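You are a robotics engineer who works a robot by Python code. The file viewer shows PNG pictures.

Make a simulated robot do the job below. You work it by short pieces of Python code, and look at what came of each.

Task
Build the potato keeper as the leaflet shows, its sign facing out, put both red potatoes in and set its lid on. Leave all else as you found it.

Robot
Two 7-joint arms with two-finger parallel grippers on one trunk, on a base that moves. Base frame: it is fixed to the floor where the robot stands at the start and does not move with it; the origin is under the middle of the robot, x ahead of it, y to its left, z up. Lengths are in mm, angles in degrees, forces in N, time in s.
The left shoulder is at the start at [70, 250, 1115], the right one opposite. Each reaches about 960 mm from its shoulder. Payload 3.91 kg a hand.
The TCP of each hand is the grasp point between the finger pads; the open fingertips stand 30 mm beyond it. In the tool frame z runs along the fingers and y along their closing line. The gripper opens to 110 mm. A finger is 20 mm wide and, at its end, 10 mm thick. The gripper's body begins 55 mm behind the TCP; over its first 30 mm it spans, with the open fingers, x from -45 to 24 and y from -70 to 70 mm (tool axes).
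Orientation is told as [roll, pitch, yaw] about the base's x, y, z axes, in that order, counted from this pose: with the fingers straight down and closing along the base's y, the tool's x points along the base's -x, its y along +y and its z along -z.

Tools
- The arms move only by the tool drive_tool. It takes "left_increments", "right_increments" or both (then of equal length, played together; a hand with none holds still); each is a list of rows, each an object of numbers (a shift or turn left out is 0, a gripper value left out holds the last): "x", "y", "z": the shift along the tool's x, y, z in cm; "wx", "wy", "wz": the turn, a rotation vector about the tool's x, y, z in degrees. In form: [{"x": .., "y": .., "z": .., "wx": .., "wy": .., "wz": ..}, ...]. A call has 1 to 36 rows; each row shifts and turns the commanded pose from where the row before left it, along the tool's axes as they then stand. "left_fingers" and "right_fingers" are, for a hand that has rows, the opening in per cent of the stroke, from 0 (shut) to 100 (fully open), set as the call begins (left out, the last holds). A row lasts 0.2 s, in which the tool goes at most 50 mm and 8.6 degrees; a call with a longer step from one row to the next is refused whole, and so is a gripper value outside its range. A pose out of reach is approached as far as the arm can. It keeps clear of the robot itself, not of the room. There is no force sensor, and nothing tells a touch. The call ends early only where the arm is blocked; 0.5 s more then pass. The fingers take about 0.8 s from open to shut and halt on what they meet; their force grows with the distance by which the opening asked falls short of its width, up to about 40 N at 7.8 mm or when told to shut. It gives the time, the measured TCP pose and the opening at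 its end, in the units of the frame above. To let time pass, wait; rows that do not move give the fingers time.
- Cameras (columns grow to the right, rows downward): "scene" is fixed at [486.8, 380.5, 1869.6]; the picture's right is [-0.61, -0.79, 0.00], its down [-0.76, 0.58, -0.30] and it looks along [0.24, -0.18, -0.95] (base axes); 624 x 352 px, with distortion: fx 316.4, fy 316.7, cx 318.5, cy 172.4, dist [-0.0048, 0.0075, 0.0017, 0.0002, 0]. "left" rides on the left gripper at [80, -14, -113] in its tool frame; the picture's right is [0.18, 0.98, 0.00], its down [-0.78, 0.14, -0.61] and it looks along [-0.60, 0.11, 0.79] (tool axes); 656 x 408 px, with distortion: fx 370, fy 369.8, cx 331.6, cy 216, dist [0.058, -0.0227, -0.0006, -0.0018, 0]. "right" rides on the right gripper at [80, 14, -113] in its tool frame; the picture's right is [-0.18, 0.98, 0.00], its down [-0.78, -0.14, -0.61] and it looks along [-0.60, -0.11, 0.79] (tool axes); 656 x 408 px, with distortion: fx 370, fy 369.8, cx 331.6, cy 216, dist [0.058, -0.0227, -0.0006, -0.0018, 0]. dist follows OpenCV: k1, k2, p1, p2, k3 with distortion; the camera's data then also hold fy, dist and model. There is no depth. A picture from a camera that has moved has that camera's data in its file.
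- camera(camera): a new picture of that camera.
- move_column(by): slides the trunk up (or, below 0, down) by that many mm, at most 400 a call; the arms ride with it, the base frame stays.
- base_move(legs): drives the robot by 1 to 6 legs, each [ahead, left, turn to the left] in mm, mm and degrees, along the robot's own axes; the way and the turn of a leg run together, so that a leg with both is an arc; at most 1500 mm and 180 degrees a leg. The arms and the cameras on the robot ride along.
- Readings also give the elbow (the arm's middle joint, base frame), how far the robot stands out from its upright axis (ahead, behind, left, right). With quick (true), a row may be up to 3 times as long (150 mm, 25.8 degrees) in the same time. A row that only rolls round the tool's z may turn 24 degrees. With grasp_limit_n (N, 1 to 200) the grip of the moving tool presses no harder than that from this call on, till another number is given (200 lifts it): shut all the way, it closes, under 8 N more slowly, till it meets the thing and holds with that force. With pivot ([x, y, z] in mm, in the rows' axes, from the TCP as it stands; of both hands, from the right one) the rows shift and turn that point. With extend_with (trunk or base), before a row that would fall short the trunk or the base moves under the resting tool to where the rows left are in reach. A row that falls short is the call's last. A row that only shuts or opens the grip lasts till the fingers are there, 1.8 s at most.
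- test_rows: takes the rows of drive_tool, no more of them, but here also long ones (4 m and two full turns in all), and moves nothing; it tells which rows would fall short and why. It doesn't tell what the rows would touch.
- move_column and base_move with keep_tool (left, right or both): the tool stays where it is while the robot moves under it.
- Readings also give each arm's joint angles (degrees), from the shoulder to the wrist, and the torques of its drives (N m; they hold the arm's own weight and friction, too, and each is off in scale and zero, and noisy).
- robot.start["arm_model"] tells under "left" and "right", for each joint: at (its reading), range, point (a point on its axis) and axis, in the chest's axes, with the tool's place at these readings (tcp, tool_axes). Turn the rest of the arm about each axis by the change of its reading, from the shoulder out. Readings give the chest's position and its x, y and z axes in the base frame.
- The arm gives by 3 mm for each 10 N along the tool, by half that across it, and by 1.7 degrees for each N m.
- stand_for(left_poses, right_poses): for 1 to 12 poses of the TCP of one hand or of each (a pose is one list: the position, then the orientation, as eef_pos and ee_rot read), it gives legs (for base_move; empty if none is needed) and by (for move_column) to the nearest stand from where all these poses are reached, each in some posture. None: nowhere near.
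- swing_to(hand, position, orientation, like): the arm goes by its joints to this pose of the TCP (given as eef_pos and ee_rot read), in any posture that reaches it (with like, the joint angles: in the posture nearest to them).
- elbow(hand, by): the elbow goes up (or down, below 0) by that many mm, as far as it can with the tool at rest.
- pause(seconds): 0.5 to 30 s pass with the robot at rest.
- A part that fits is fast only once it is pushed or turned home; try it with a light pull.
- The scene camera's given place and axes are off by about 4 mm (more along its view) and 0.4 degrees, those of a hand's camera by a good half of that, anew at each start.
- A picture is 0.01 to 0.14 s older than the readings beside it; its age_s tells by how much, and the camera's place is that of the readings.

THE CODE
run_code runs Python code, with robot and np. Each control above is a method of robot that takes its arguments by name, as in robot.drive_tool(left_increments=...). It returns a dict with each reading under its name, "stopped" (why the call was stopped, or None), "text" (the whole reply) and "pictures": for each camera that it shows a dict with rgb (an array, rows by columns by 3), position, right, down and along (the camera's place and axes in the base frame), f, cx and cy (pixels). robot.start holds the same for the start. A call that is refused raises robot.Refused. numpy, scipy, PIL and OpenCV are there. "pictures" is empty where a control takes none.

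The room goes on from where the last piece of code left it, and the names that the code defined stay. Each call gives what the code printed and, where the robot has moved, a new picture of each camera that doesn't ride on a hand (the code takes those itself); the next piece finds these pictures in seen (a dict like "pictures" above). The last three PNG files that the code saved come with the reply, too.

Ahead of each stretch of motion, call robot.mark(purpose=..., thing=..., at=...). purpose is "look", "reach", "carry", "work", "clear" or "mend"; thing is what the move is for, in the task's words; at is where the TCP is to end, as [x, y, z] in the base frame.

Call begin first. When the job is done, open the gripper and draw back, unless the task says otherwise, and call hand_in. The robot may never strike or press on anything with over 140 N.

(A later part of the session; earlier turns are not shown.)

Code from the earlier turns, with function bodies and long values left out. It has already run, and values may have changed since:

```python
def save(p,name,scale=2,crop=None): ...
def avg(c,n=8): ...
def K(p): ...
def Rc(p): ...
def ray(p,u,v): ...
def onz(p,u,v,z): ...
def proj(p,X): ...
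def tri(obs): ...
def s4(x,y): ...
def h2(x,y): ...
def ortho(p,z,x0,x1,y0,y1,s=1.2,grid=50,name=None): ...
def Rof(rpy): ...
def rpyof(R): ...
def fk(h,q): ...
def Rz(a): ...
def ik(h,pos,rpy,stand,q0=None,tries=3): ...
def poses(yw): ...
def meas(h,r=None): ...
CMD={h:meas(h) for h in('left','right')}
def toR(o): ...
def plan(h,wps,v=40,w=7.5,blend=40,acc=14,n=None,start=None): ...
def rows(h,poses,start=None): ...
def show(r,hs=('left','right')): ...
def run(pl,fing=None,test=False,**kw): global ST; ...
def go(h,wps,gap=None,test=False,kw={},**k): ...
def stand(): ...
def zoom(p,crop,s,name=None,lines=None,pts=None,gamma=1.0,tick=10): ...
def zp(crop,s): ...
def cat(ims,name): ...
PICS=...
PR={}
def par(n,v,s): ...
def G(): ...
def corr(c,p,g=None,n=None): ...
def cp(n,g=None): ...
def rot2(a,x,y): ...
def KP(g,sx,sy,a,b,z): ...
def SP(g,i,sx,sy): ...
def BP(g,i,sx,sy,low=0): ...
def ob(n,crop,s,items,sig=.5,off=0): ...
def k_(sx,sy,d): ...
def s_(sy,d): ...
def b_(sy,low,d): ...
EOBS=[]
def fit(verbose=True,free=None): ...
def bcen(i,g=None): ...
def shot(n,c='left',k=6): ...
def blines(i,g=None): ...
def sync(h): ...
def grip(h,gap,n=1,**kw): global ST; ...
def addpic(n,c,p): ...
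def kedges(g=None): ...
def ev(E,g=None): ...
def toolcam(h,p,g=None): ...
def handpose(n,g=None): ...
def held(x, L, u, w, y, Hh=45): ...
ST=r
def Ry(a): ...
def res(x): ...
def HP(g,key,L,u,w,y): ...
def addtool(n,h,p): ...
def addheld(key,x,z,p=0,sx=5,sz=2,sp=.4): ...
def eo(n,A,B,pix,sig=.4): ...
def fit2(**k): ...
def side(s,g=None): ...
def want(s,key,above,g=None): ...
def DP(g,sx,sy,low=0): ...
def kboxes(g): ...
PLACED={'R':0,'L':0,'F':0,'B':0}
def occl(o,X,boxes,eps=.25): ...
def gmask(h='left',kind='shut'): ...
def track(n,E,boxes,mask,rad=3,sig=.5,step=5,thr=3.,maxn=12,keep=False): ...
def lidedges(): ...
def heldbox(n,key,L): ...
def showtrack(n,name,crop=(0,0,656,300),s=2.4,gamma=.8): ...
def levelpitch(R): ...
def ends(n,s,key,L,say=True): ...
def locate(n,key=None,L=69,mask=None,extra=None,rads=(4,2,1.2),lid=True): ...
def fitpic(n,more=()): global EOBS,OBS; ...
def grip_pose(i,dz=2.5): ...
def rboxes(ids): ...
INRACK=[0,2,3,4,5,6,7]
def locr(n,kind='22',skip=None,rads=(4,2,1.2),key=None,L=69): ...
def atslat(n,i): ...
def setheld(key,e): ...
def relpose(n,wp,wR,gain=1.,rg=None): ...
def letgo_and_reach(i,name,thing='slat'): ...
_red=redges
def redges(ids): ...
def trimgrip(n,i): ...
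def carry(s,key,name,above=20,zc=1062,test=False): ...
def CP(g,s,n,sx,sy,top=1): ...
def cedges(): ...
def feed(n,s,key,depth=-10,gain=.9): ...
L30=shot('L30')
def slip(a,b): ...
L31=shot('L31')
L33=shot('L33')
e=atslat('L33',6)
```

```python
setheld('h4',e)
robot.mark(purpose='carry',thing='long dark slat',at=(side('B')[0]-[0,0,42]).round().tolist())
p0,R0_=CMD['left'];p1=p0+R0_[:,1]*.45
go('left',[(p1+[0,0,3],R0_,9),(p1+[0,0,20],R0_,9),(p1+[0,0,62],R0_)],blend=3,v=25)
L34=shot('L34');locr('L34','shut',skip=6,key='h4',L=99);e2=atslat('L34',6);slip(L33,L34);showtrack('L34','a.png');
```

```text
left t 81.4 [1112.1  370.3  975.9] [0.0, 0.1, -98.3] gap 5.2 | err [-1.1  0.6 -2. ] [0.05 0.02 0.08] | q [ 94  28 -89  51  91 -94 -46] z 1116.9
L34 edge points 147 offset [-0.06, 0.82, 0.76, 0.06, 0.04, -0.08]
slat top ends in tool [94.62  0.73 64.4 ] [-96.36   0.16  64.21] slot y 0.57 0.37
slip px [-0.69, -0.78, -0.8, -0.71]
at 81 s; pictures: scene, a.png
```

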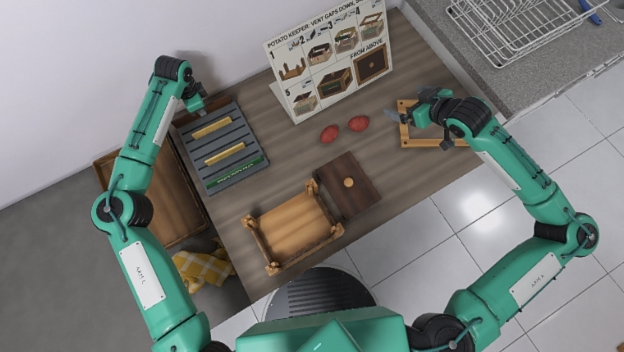

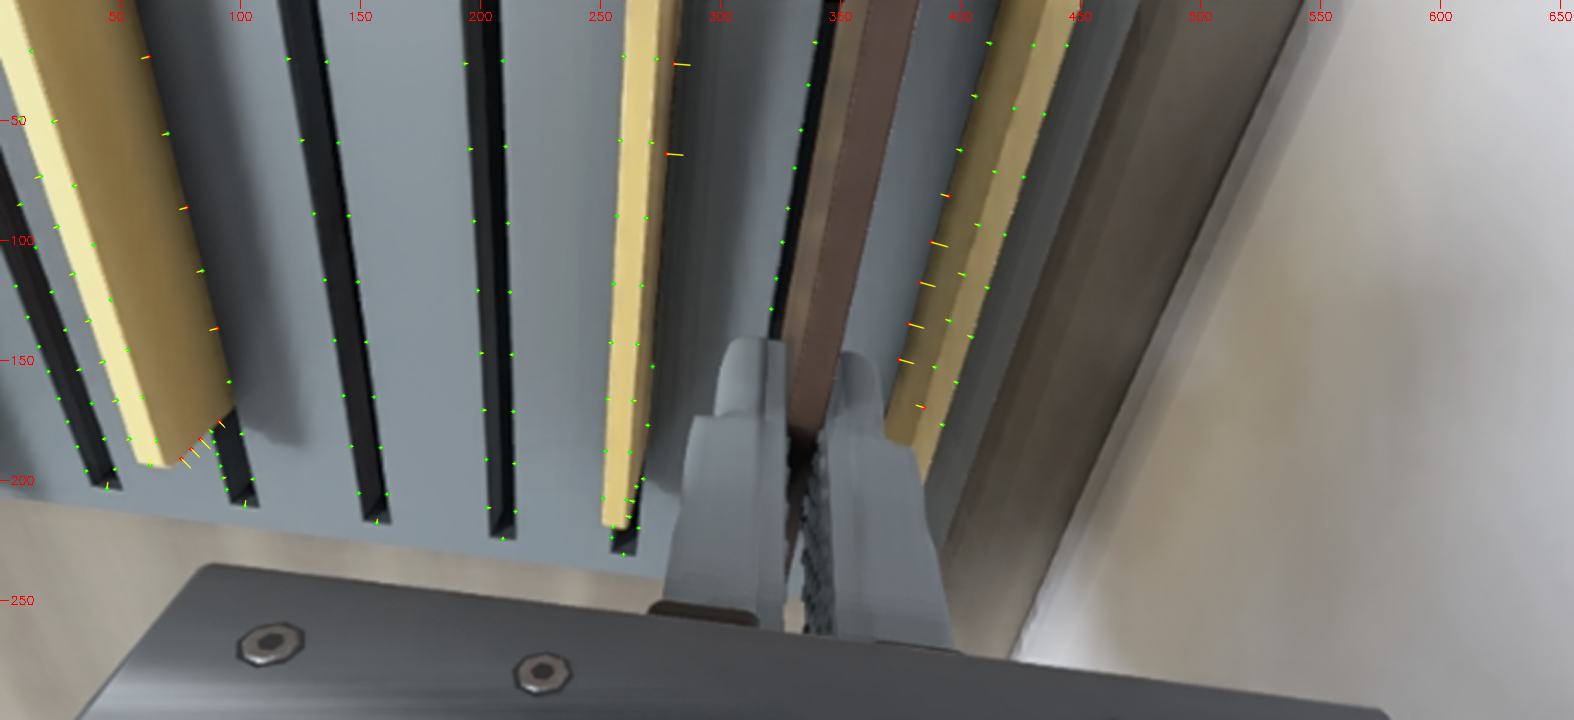

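```python
par('re',113,4)
def RE(g,i,sy):
    x,y=rot2(g['rw'],i*g['rp'],sy*g['re']);return np.array([g['rx']+x,g['ry']+y,g['zt']+g['rh']])
def redges(ids): return _red(ids)+[((RE,(i,-1)),(RE,(i+2,-1))) for i in(-.4,1.5,3.5,5.4)]
cat([zoom(cp('L34'),(0,180,140,240),5,lines=ev(redges([])),gamma=.7),zoom(cp('L33'),(0,245,80,300),8,lines=ev(redges([])),gamma=.7)],'b.png')
for n,ids,kind,rad in[('L34',[0,2,5,7],'shut',4),('L16',[0,2,3,4,5,6,7],'22',4)]:
    track(n,redges(ids)[-4:],rboxes(ids),gmask('left',kind),rad,sig=.6,thr=4,maxn=8,keep=True)
fitpic('L34',more=['re']);print(G()['re'])
for n,ids,kind in[('L34',[0,2,5,7],'shut'),('L16',[0,2,3,4,5,6,7],'22')]:
    track(n,redges(ids),rboxes(ids)+(heldbox(n,'h4',99) if n=='L34' else []),gmask('left',kind),1.2,sig=.6,thr=4,maxn=8)
EOBS[:]=[o for o in EOBS if o[0] not in('L27','L32','L33','L29','L25','L31','L15')]
fit2(verbose=False);print({k:round(float(G()[k]),2) for k in('re','sl','by6','by7','by0','Ll','A','B','H','bz','rh')})
atslat('L34',6)
locr('L33','shut',skip=6,rads=(2,1.5,1.2));atslat('L33',6);locr('L32',rads=(2,1.5,1.2));atslat('L32',6)
showtrack('L33','a.png',(0,200,120,300),8);
```

```text
110.28559402674982

{'re': 110.01, 'sl': 102.01, 'by6': -0.64, 'by7': -0.99, 'by0': -0.23, 'Ll': 98.59, 'A': 89.58, 'B': 119.64, 'H': 90.8, 'bz': 48.51, 'rh': 17.51}
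slat top ends in tool [94.44  0.59 64.35] [-96.63   0.39  64.34] slot y 0.53 0.46
L33 edge points 51 offset [-0.0, 0.0, -0.0, -0.0, -0.0, -0.0]
slat top ends in tool [95.59  1.15  2.25] [-95.48   0.95   2.22] slot y 0.99 0.93
L32 edge points 25 offset [0.0, 0.0, -0.0, -0.0, -0.0, -0.0]
slat top ends in tool [95.61 -0.85  3.19] [-95.46  -0.87   3.67] slot y -0.99 -0.85
at 81 s; pictures: b.png, a.png
```

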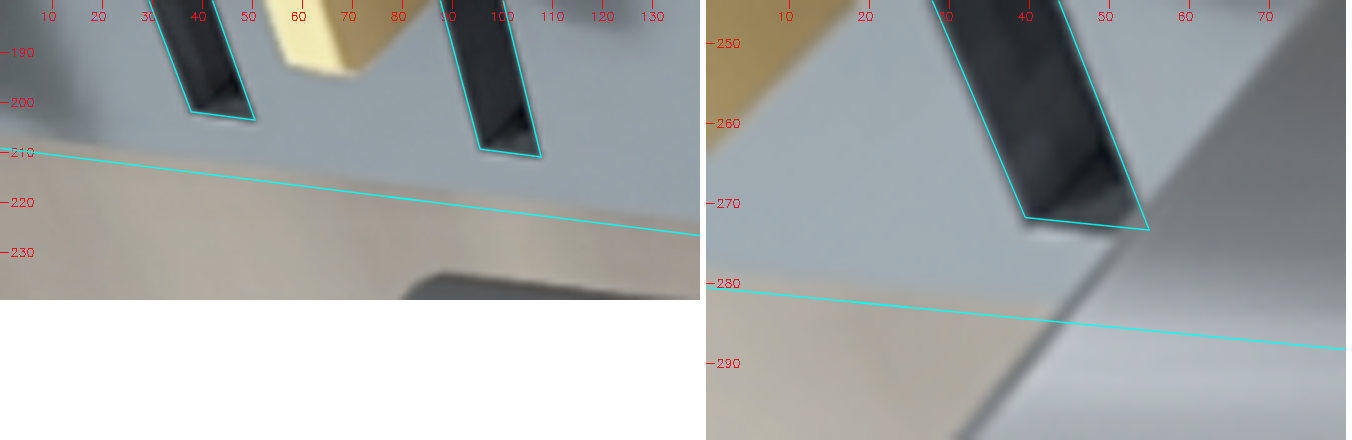

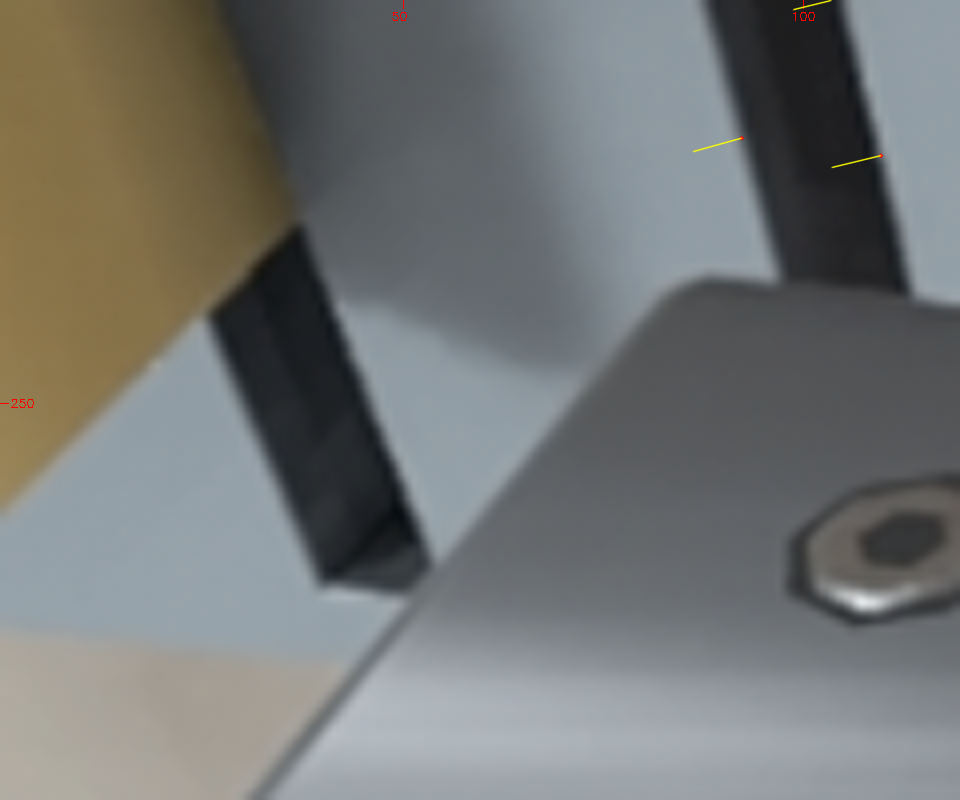

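```python
for n in('L32','L33'):
    for a in'pr':
        for j in range(3): PR[f'{n}{a}{j}'][0]=0.
locr('L33','shut',skip=6,rads=(5,3,2,1.2));e=atslat('L33',6);locr('L32',rads=(5,3,2,1.2));atslat('L32',6)
showtrack('L33','a.png',(0,200,120,300),8);
```

```text
L33 edge points 106 offset [0.33, 1.11, -0.68, 0.02, -0.04, -0.01]
slat top ends in tool [95.96  0.82  3.46] [-95.11   0.68   3.38] slot y 0.69 0.69
L32 edge points 122 offset [0.77, 0.05, -0.35, 0.02, 0.04, -0.06]
slat top ends in tool [95.24 -1.53  3.5 ] [-95.83  -1.78   3.91] slot y -1.66 -1.77
at 81 s; pictures: a.png
```

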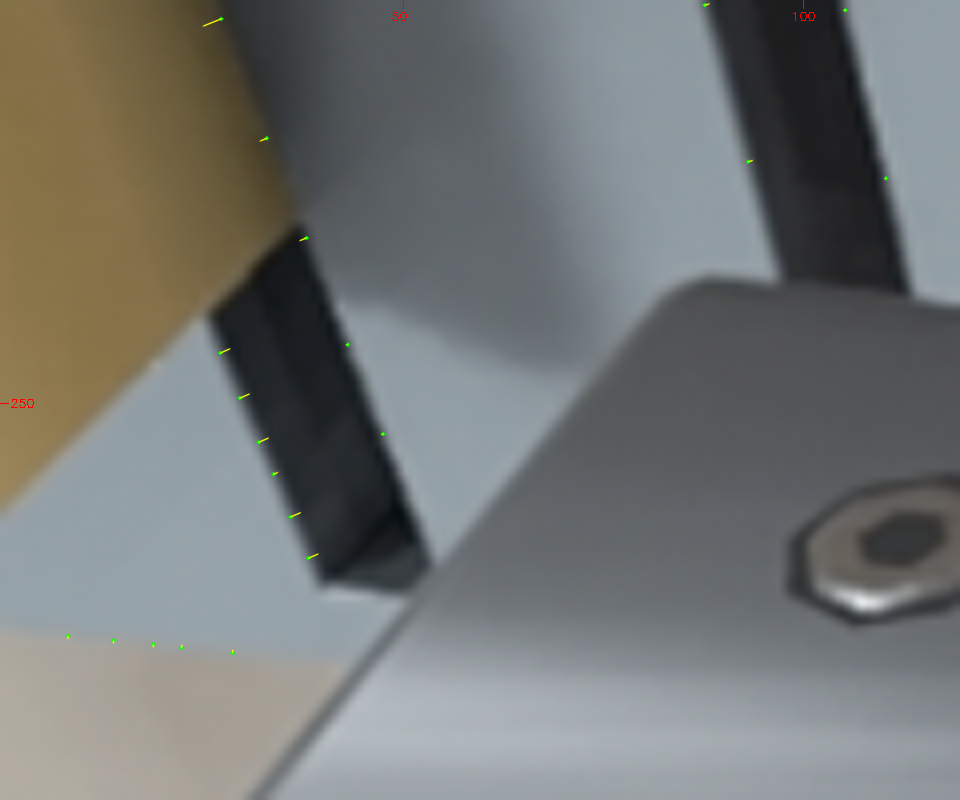

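```python
setheld('h4',e);PR['h4x'][0]-=.2
wp,wR=want('B','h4',20);p0,R0_=CMD['left']
go('left',[(np.r_[p0[:2],1035],R0_),(np.r_[wp[:2],1070],wR),(wp,wR,11)],blend=26)
L35=shot('L35');locate('L35','h4',99,rads=(6,4,2,1.2),lid=False);ends('L35','B','h4',99);slip(L34,L35);showtrack('L35','a.png');
```

```text
left t 84.9 [ 713.8  346.5 1033.8] [0.0, 0.1, -97.4] gap 5.2 | err [-0.6 -0.  -1.7] [ 0.08 -0.01 -0.2 ] | q [102  32 -85 118 104 -95  21] z 1115.5
L35 edge points 77 offset [0.15, 0.13, 0.32, 0.06, -0.01, -0.02]
near end (along,across,above) [ 0.67  0.66 18.13] far end [ 0.67  0.49 17.92] lean -0.05
slip px [0.68, 0.64, 0.65, 0.47]
at 85 s; pictures: scene, a.png
```

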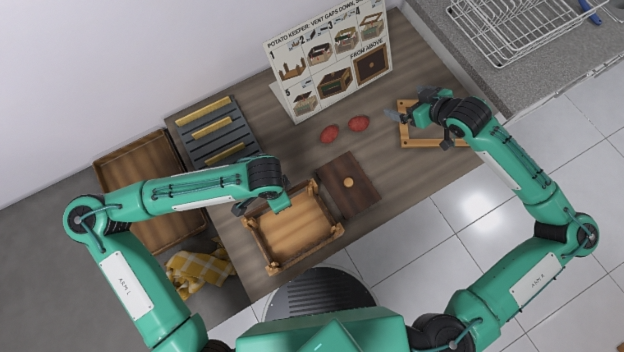

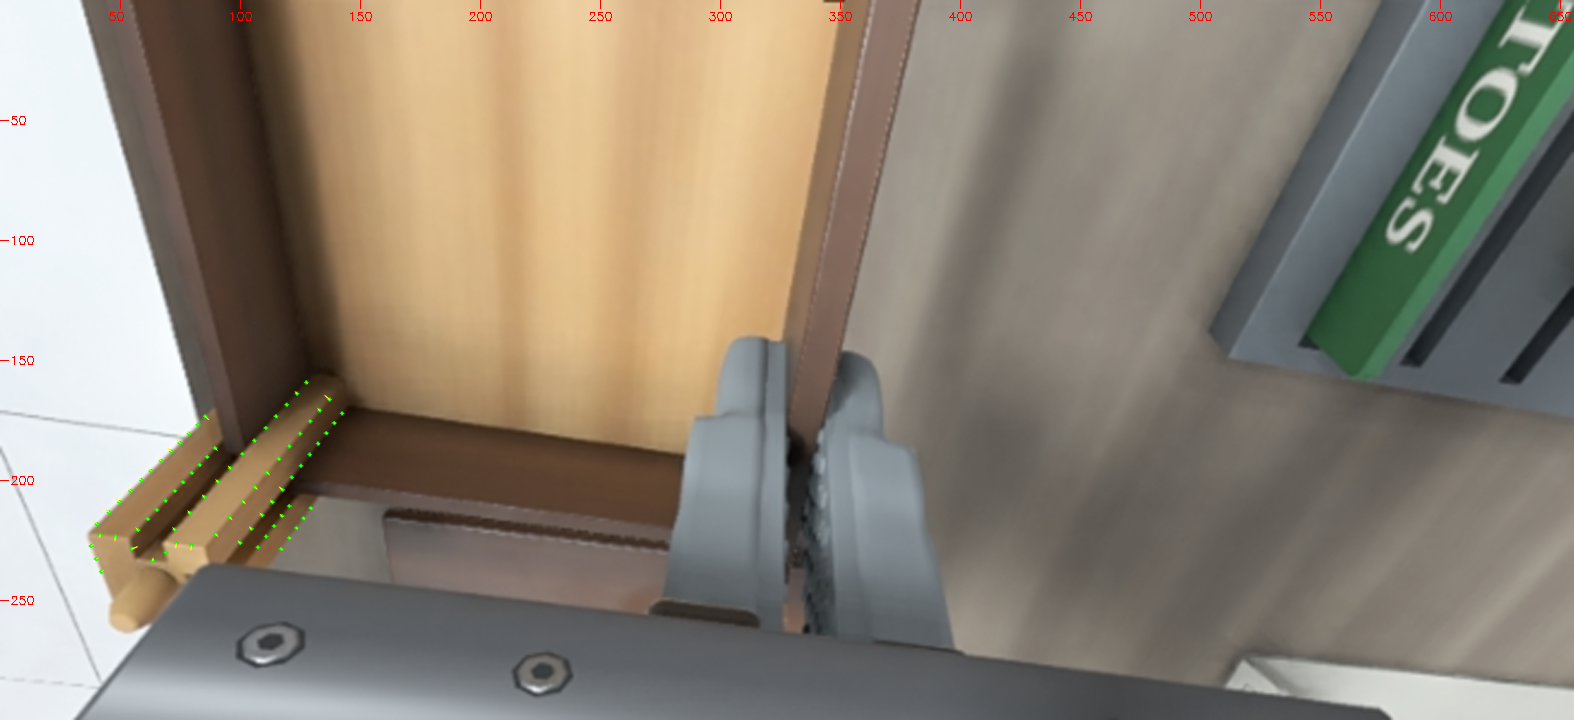

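```python
INRACK.remove(6)
def locate(n,key=None,L=69,mask=None,rads=(4,2,1.2),lid=True,rack=False):
    h=PICS[n][0]
    for j in range(3): PR[f'{n}p{j}'][2]=2.;PR[f'{n}r{j}'][2]=.12
    for rad in rads:
        bx=kboxes(G())+(heldbox(n,key,L) if key else [])+(rboxes(INRACK) if rack else [])
        k=track(n,kedges()+(lidedges() if lid else [])+(redges(INRACK) if rack else []),bx,gmask(h) if mask is None else mask,rad)
        fitpic(n)
    g=G();print(n,'edge points',k,'offset',[round(float(g[f'{n}{a}{j}']),2) for a in'pr' for j in range(3)])
locate('L35','h4',99,rads=(3,2,1.2),rack=True);ends('L35','B','h4',99);showtrack('L35','a.png');
```

```text
L35 edge points 190 offset [-0.13, -0.19, 0.82, -0.0, -0.02, -0.05]
near end (along,across,above) [ 0.4   0.34 17.52] far end [ 0.4   0.23 17.53] lean -0.06
at 85 s; pictures: a.png
```

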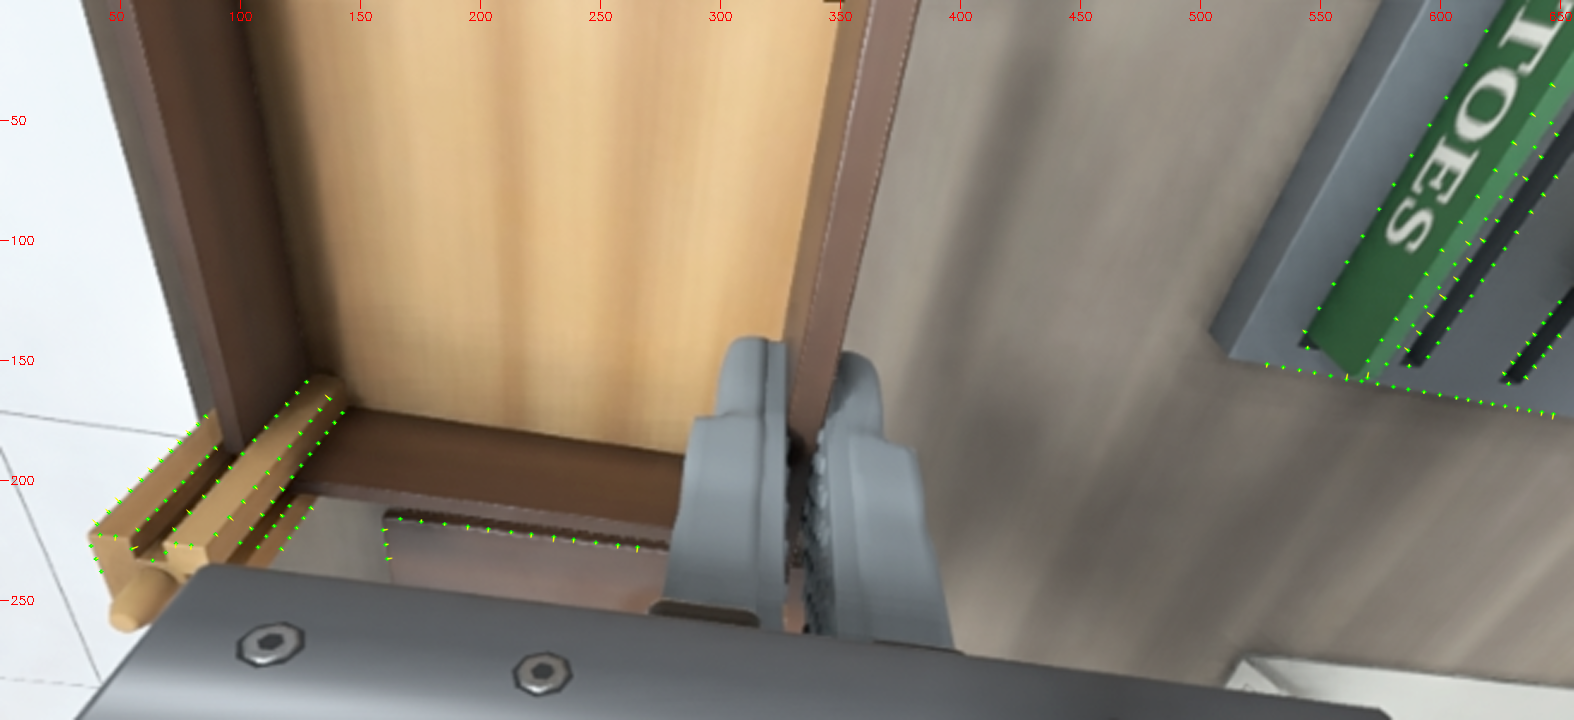

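```python
go('left',[relpose('L35',*want('B','h4',3),.8,.6)],v=8)
L36=shot('L36');locate('L36','h4',99,rack=True,lid=False);e=ends('L36','B','h4',99)
if max(abs(e[0][1]),abs(e[1][1]))<1.0 and abs(e[0][0])<1.2:
    feed('L36','B','h4')
    L37=shot('L37');locate('L37','h4',99,rack=True,lid=False);ends('L37','B','h4',99);slip(L36,L37);showtrack('L37','a.png')
```

```text
left t 85.8 [ 712.7  346.8 1019.5] [-0.1, 0.1, -97.4] gap 5.2 | err [-1.4  0.6 -1.4] [ 0.09  0.13 -0.22] | q [100  32 -86 119 102 -94  21] z 1115.5
L36 edge points 157 offset [0.01, -0.46, -1.08, 0.02, -0.06, 0.03]
near end (along,across,above) [-0.24 -0.12  4.27] far end [-0.24 -0.22  4.12] lean -0.07
left t 87.0 [ 713.1  344.8 1005.1] [0.0, 0.0, -97.4] gap 5.2 | err [-1.1 -1.7 -1.7] [-0.    0.07 -0.23] | q [100  32 -87 120 101 -93  21] z 1113.6
L37 edge points 144 offset [1.1, 0.23, -0.46, 0.03, 0.02, -0.16]
near end (along,across,above) [ -0.58   0.63 -10.83] far end [ -0.58   0.68 -10.66] lean -0.06
slip px [-0.02, 0.03, 0.05, 0.06]
at 87 s; pictures: scene, a.png
```

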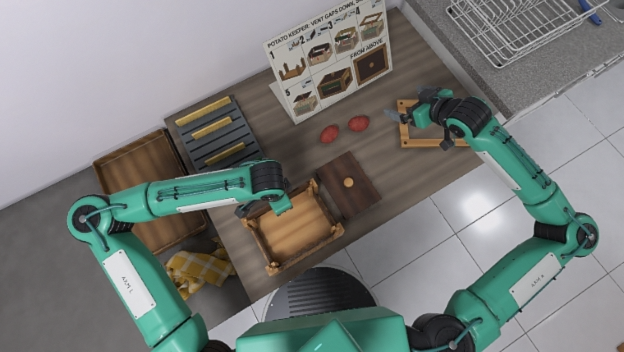

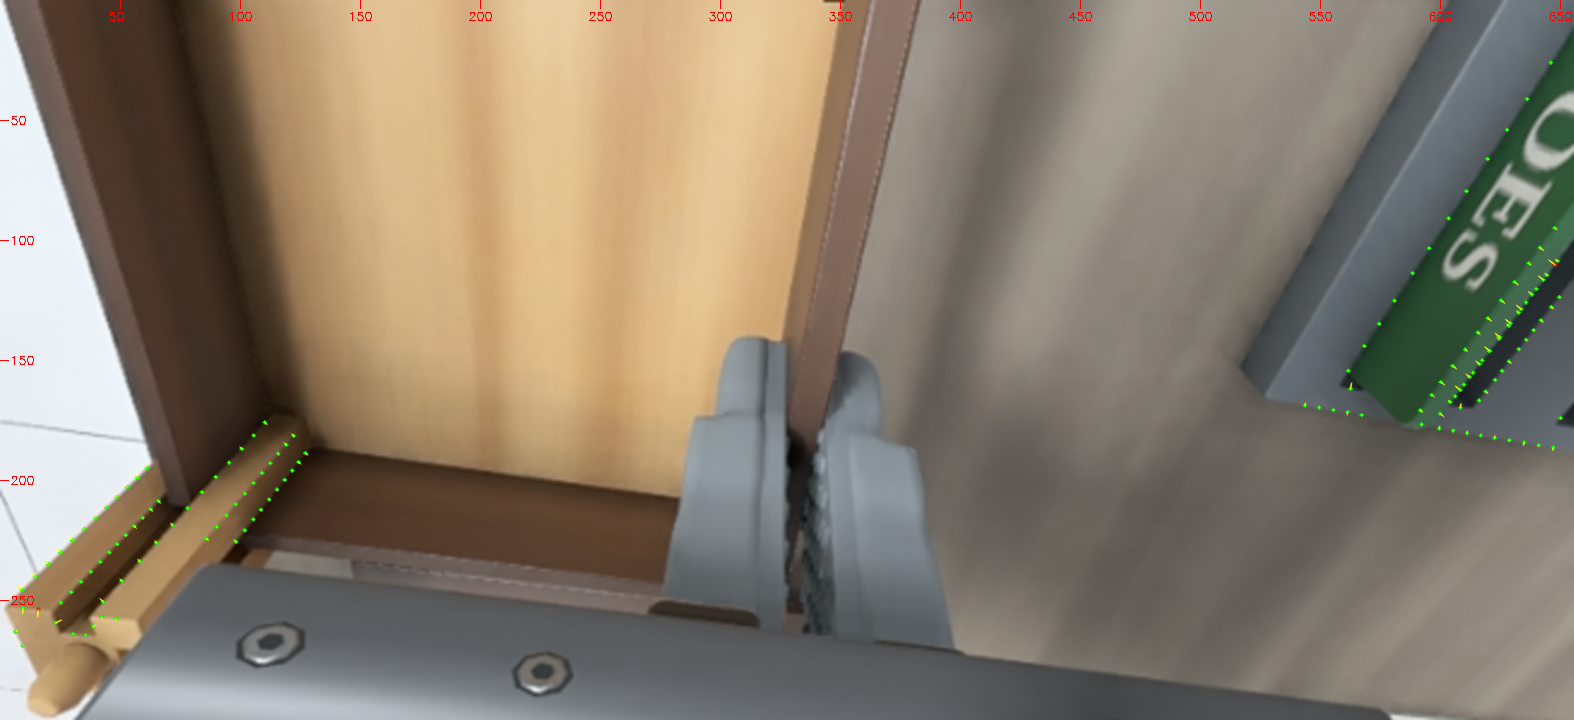

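```python
go('left',[relpose('L37',*want('B','h4',-90.0),.7,.4)],v=15,acc=5)
L38=shot('L38');slip(L37,L38);save(L38,'a.png');print(ST['left_joint torques'])
```

```text
left t 88.9 [713.2 345.  924.7] [-0.1, 0.1, -97.3] gap 5.2 | err [-0.6 -1.9 -2.8] [ 0.09  0.18 -0.12] | q [ 92  32 -92 121  91 -88  22] z 1113.6
slip px [-0.08, -0.05, -0.08, -0.11]
[18.04, 0.01, 12.79, 1.44, 0.43, -0.53, 0.03]
at 89 s; pictures: scene, a.png
```

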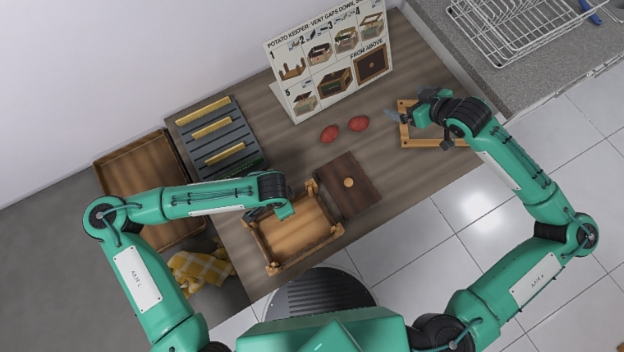

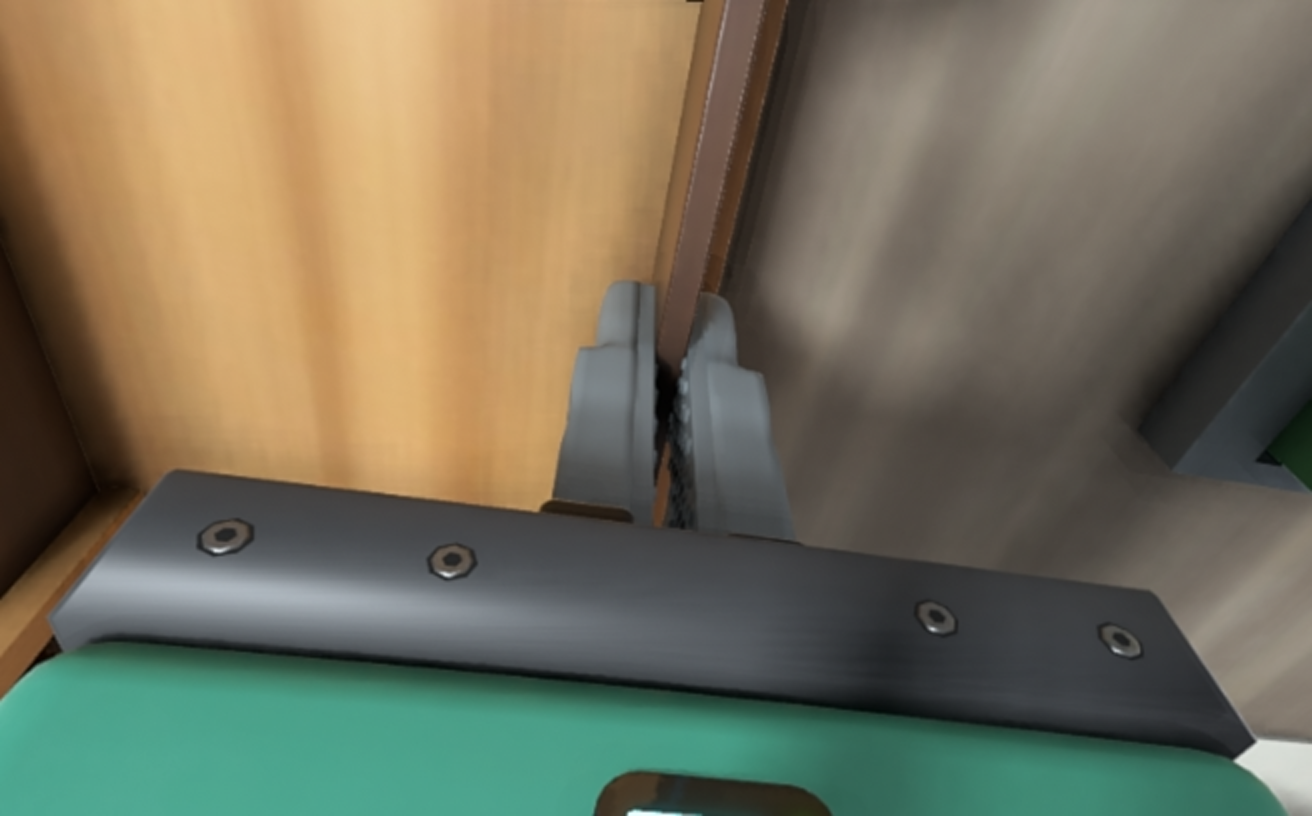

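```python
PLACED['B']=1
letgo_and_reach(7,'long light slat')
L39=shot('L39');locr('L39',rads=(7,4,2,1.2));atslat('L39',7);showtrack('L39','a.png');
```

```text
left t 89.8 [714.3 348.3 924.5] [-0.1, 0.2, -97.3] gap 21.9 | err [ 0.5  1.4 -3. ] [ 0.19  0.17 -0.12] | q [ 92  32 -92 121  91 -88  22] z 1113.6
left t 94.8 [1150.4  364.3  912.2] [0.0, -0.2, -98.2] gap 21.9 | err [ 0.4  0.4 -3.5] [-0.2   0.03  0.16] | q [ 89  22 -90  35  90 -89 -55] z 1114.0
L39 edge points 99 offset [0.58, 1.12, 1.32, -0.01, 0.01, 0.04]
slat top ends in tool [95.21 -0.41  1.03] [-95.86  -0.66   1.62] slot y -0.46 -0.51
at 95 s; pictures: scene, a.png
```

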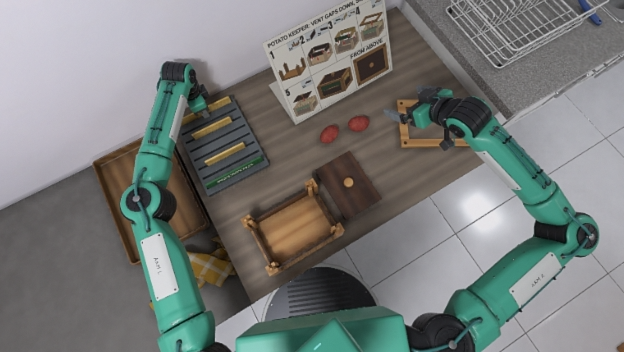

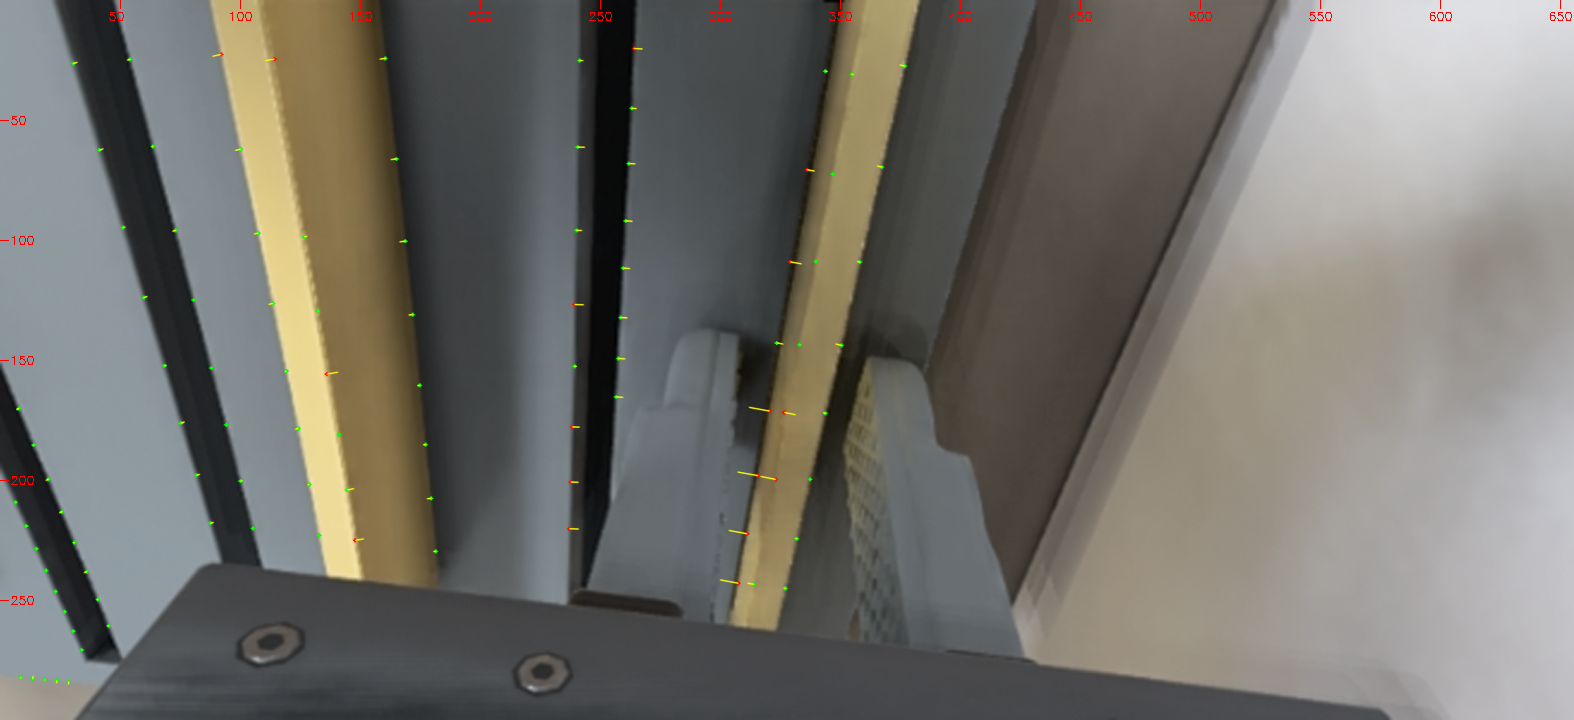

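```python
grip('left',0)
L40=shot('L40');locr('L40','shut',skip=7,rads=(5,3,2,1.2));e=atslat('L40',7);setheld('h5',e)
if max(abs(e[0][1]),abs(e[1][1]))<1.0:
    INRACK.remove(7)
    carry('B','h5','long light slat')
    L41=shot('L41');locate('L41','h5',99,rads=(6,4,2,1.2),rack=True,lid=False);ends('L41','B','h5',99);showtrack('L41','a.png')
    cat([zoom(L40,(310,0,400,150),7,gamma=.8),zoom(L41,(310,0,400,150),7,gamma=.8)],'b.png')
```

```text
left t 95.6 [1150.2  364.1  912.3] [-0.1, -0.2, -98.2] gap 4.8 | err [ 0.2  0.2 -3.4] [-0.18  0.13  0.16] | q [ 89  22 -90  35  90 -89 -55] z 1114.0
L40 edge points 80 offset [0.91, 0.53, 1.07, -0.04, -0.02, -0.11]
slat top ends in tool [94.86 -0.14  0.93] [-96.21  -0.7    1.55] slot y -0.09 -0.47
20 every row is in reach
left t 100.4 [ 714.1  347.5 1031.4] [-0.1, -0.1, -97.4] gap 4.8 | err [-0.4  0.1 -1.9] [ 0.1   0.09 -0.2 ] | q [102  32 -85 119 104 -95  20] z 1115.2
L41 edge points 170 offset [0.36, 0.28, 0.19, -0.04, -0.0, -0.01]
near end (along,across,above) [ 0.48  0.69 18.05] far end [ 0.48  0.51 17.88] lean -0.24
at 100 s; pictures: scene, a.png, b.png
```

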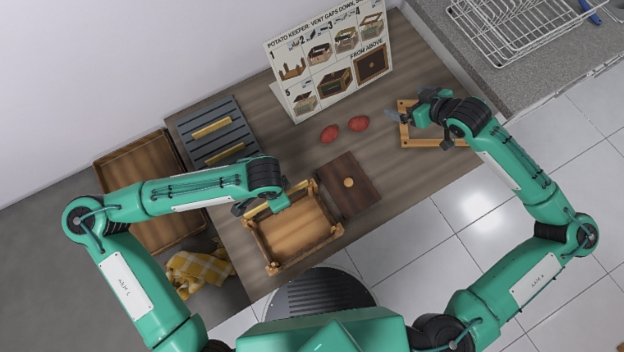

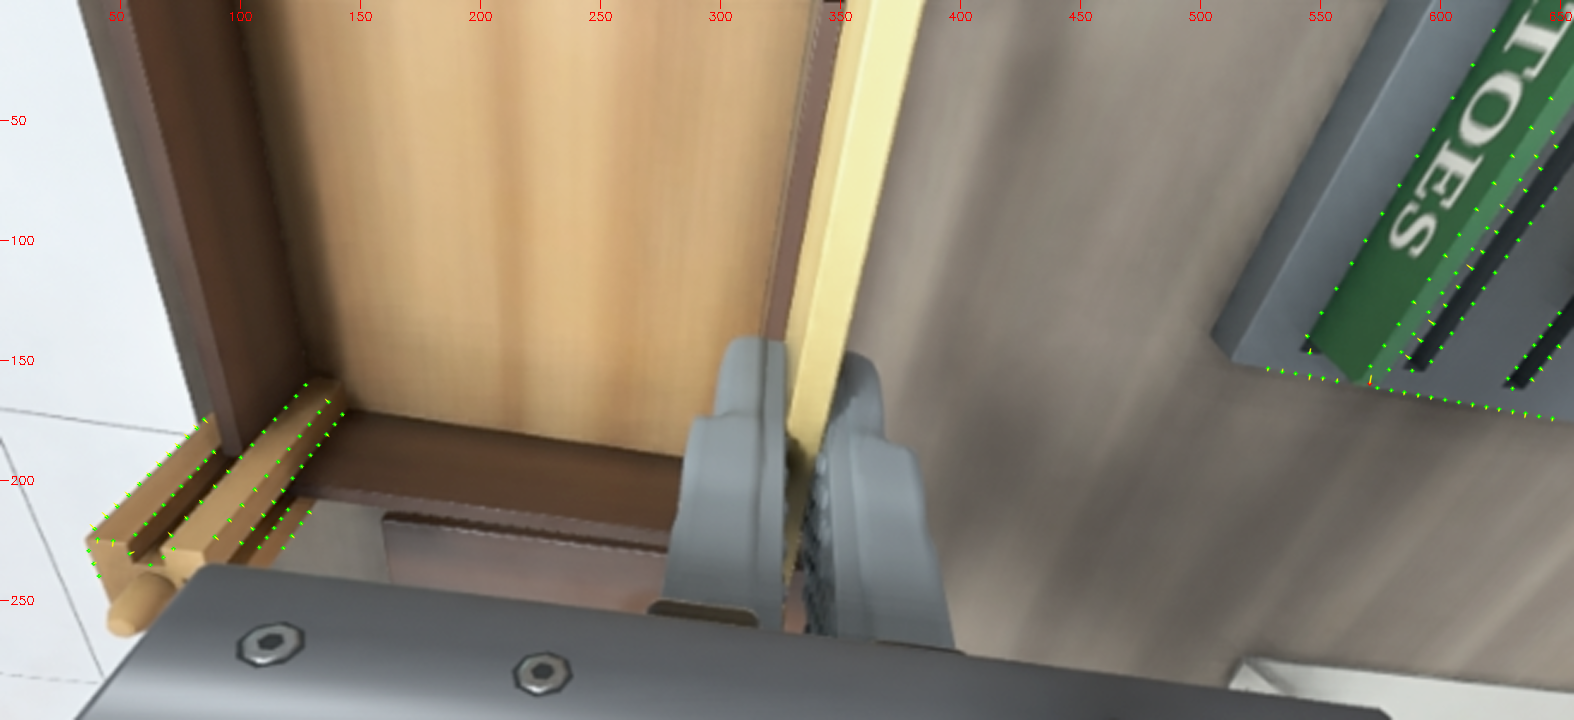

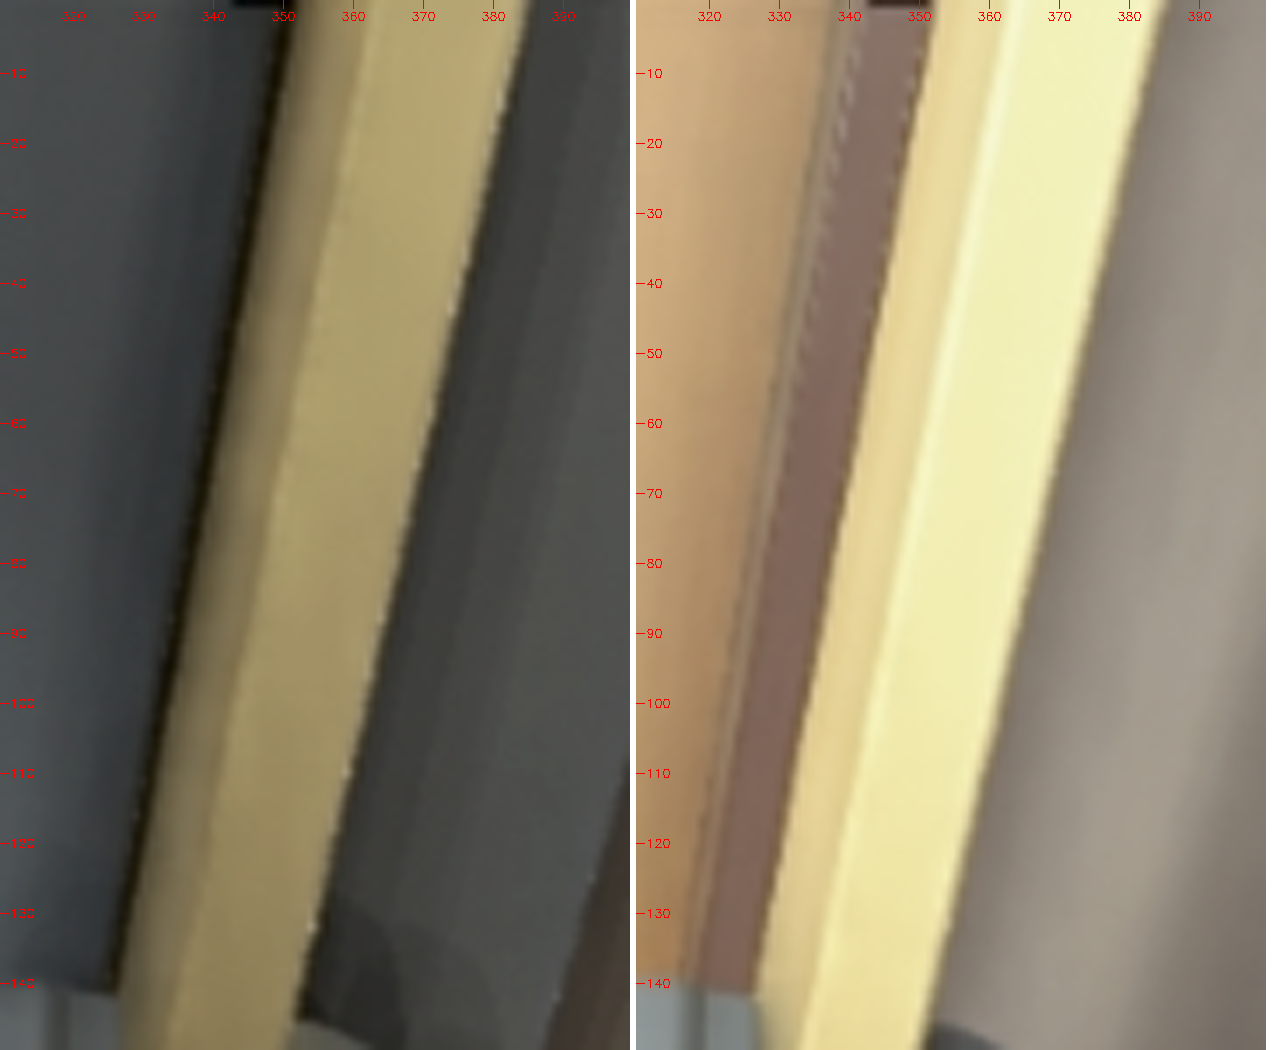

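```python
go('left',[relpose('L41',*want('B','h5',3),.8,.6)],v=8)
L42=shot('L42');locate('L42','h5',99,rack=True,lid=False);e=ends('L42','B','h5',99)
if max(abs(e[0][1]),abs(e[1][1]))<1.0 and abs(e[0][0])<1.2:
    feed('L42','B','h5')
    L43=shot('L43');locate('L43','h5',99,rack=True,lid=False);ends('L43','B','h5',99);slip(L42,L43);showtrack('L43','a.png')
```

```text
left t 101.4 [ 713.8  346.2 1017. ] [-0.1, -0.1, -97.4] gap 4.8 | err [-0.  -0.9 -1.3] [ 0.14  0.23 -0.23] | q [100  32 -86 119 102 -94  21] z 1115.2
L42 edge points 144 offset [1.03, -1.18, 0.34, 0.08, -0.03, -0.12]
near end (along,across,above) [0.28 0.8  2.31] far end [0.28 0.51 2.16] lean -0.29
left t 102.5 [ 713.2  346.2 1004.5] [0.3, -0.2, -97.0] gap 4.8 | err [ 0.2 -0.8 -1.6] [ 0.03 -0.04  0.14] | q [ 99  32 -87 120 100 -93  22] z 1115.2
L43 edge points 145 offset [0.58, 0.06, -0.26, 0.04, -0.03, -0.01]
near end (along,across,above) [-1.11 -0.8  -9.06] far end [-1.11  0.03 -8.87] lean 0.17
slip px [0.48, 0.37, 0.24, 0.23]
at 103 s; pictures: scene, a.png
```

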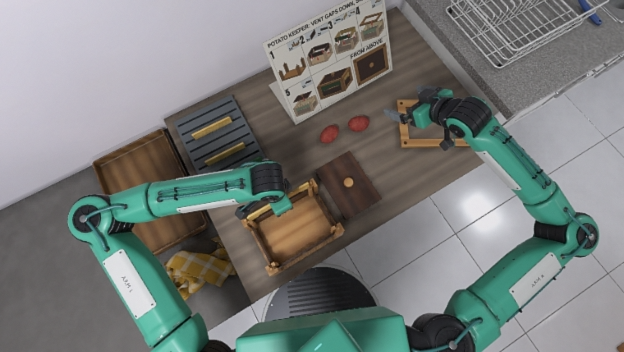

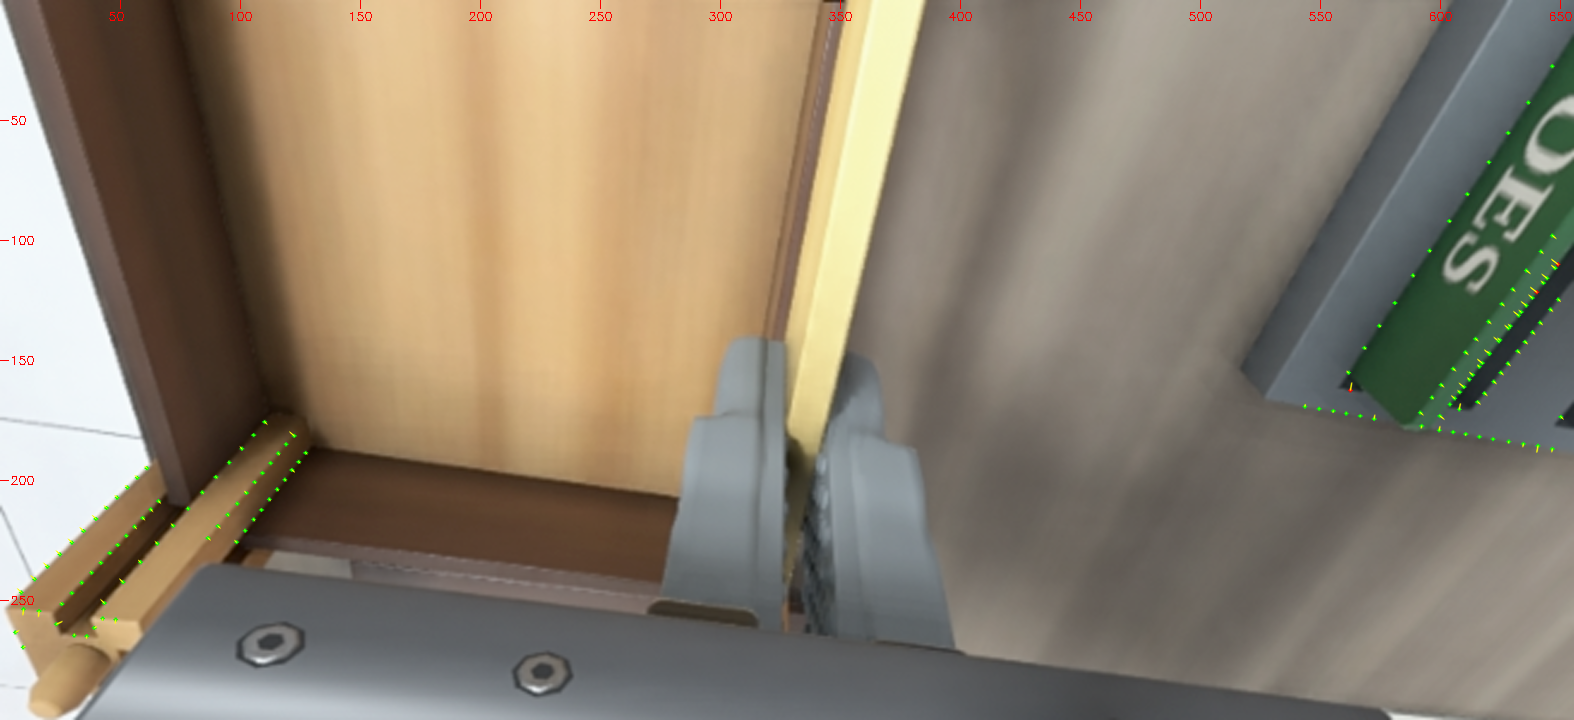

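```python
def edgepos(p,v,u0,u1):
    row=p['rgb'][v-4:v+5].astype(float);out=[]
    for k in range(9):
        gr=np.linalg.norm(np.diff(row[k],axis=0),axis=1);a=int(u0-(k-4)*.22);b=int(u1-(k-4)*.22);j=a+np.argmax(gr[a:b]);w=gr[j-2:j+3]**2
        out.append((w*np.arange(j-2,j+3)).sum()/w.sum()+.5)
    return np.mean(out)
for v,r0,l0 in[(10,382,351),(45,374,344),(80,366,338),(125,356,330)]:
    print(v,[round(edgepos(p,v,r0-4,r0+5),2) for p in(L41,L42,L43)],[round(edgepos(p,v,l0-3,l0+3),2) for p in(L41,L42,L43)])
S43=avg('scene',8)
cat([zoom(L42,(310,0,400,200),5,gamma=1.2),zoom(L43,(310,0,400,200),5,gamma=1.2),zoom(S43,(235,165,325,230),7)],'b.png');print(ST['left_joint torques'])
```

```text
10 [np.float64(382.02), np.float64(382.16), np.float64(382.37)] [np.float64(350.77), np.float64(350.7), np.float64(350.88)]
45 [np.float64(373.91), np.float64(373.97), np.float64(374.18)] [np.float64(344.23), np.float64(344.2), np.float64(344.32)]
80 [np.float64(365.85), np.float64(365.95), np.float64(366.1)] [np.float64(337.77), np.float64(337.71), np.float64(337.81)]
125 [np.float64(355.3), np.float64(355.42), np.float64(355.52)] [np.float64(329.64), np.float64(329.58), np.float64(329.62)]
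[16.95, -0.38, 14.02, -0.25, 0.59, 0.12, 0.09]
at 103 s; pictures: b.png
```

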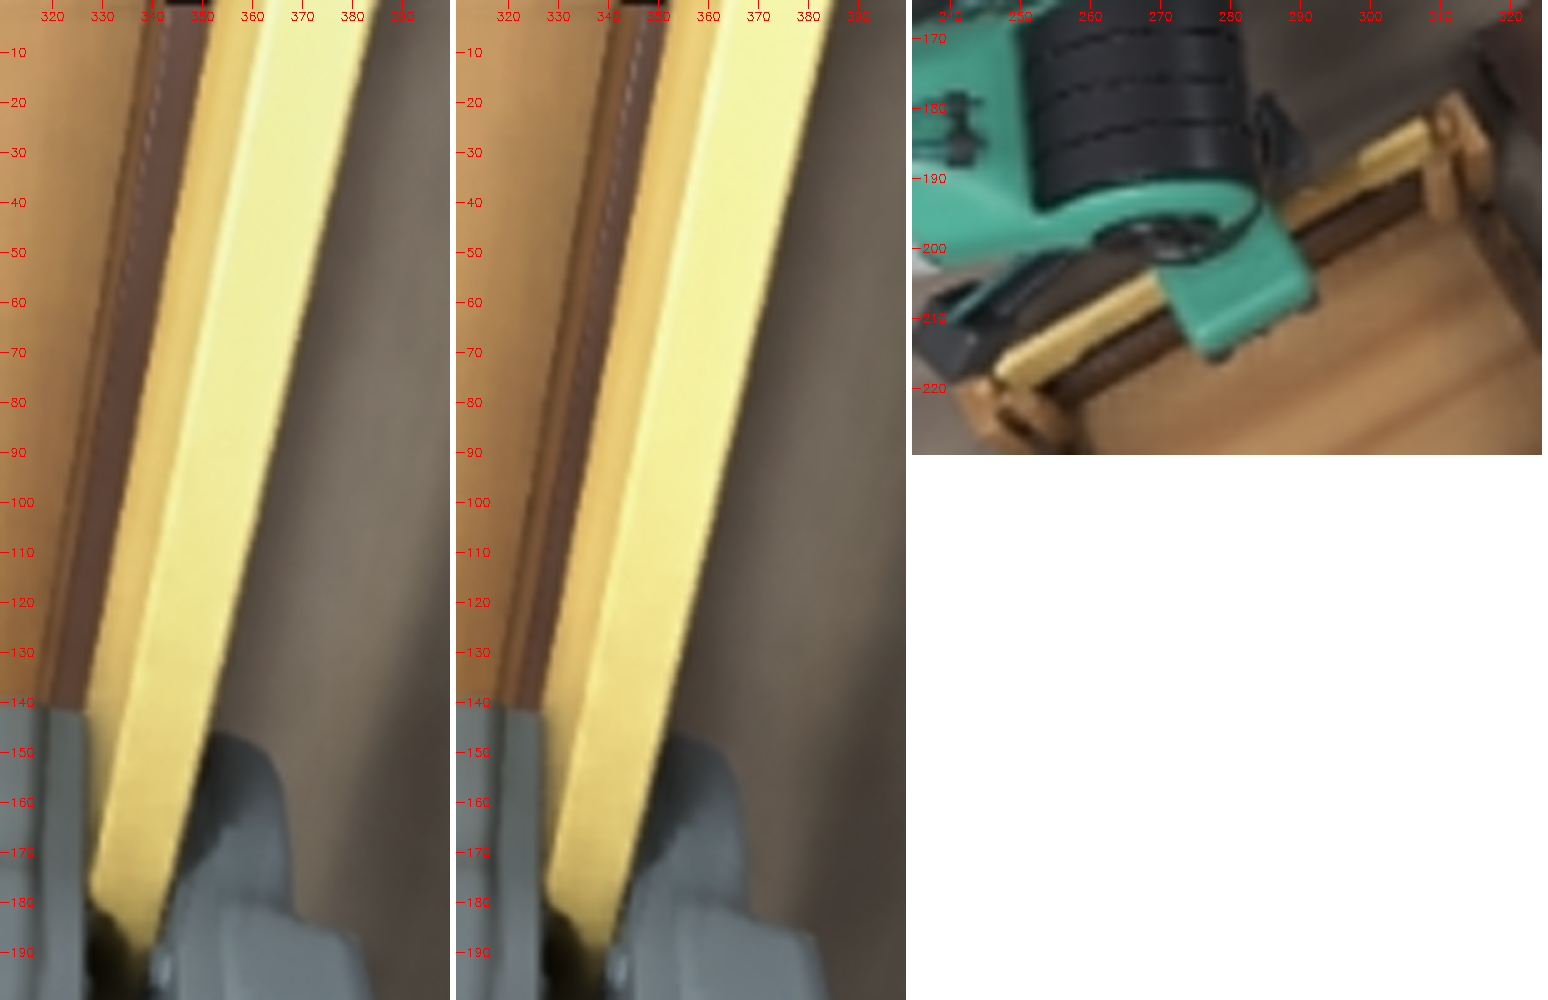

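```python
go('left',[relpose('L43',*want('B','h5',-45.3),.7,.7)],v=11,acc=4)
L44=shot('L44');locate('L44','h5',99,rack=True,lid=False);ends('L44','B','h5',99);slip(L42,L44);showtrack('L44','a.png');print(ST['left_joint torques'])
```

```text
left t 104.0 [713.4 347.5 968.2] [0.1, -0.1, -97.1] gap 4.8 | err [-0.1 -0.2 -1.6] [0.1  0.03 0.2 ] | q [ 97  32 -90 121  96 -90  22] z 1112.6
L44 edge points 62 offset [0.89, -1.25, 0.57, -0.0, 0.05, -0.16]
near end (along,across,above) [ -0.12   0.77 -45.21] far end [ -0.12   1.49 -45.53] lean 0.04
slip px [0.71, 0.47, 0.22, 0.16]
[17.21, 1.15, 12.33, 0.49, 0.54, -1.33, -0.05]
at 104 s; pictures: scene, a.png
```

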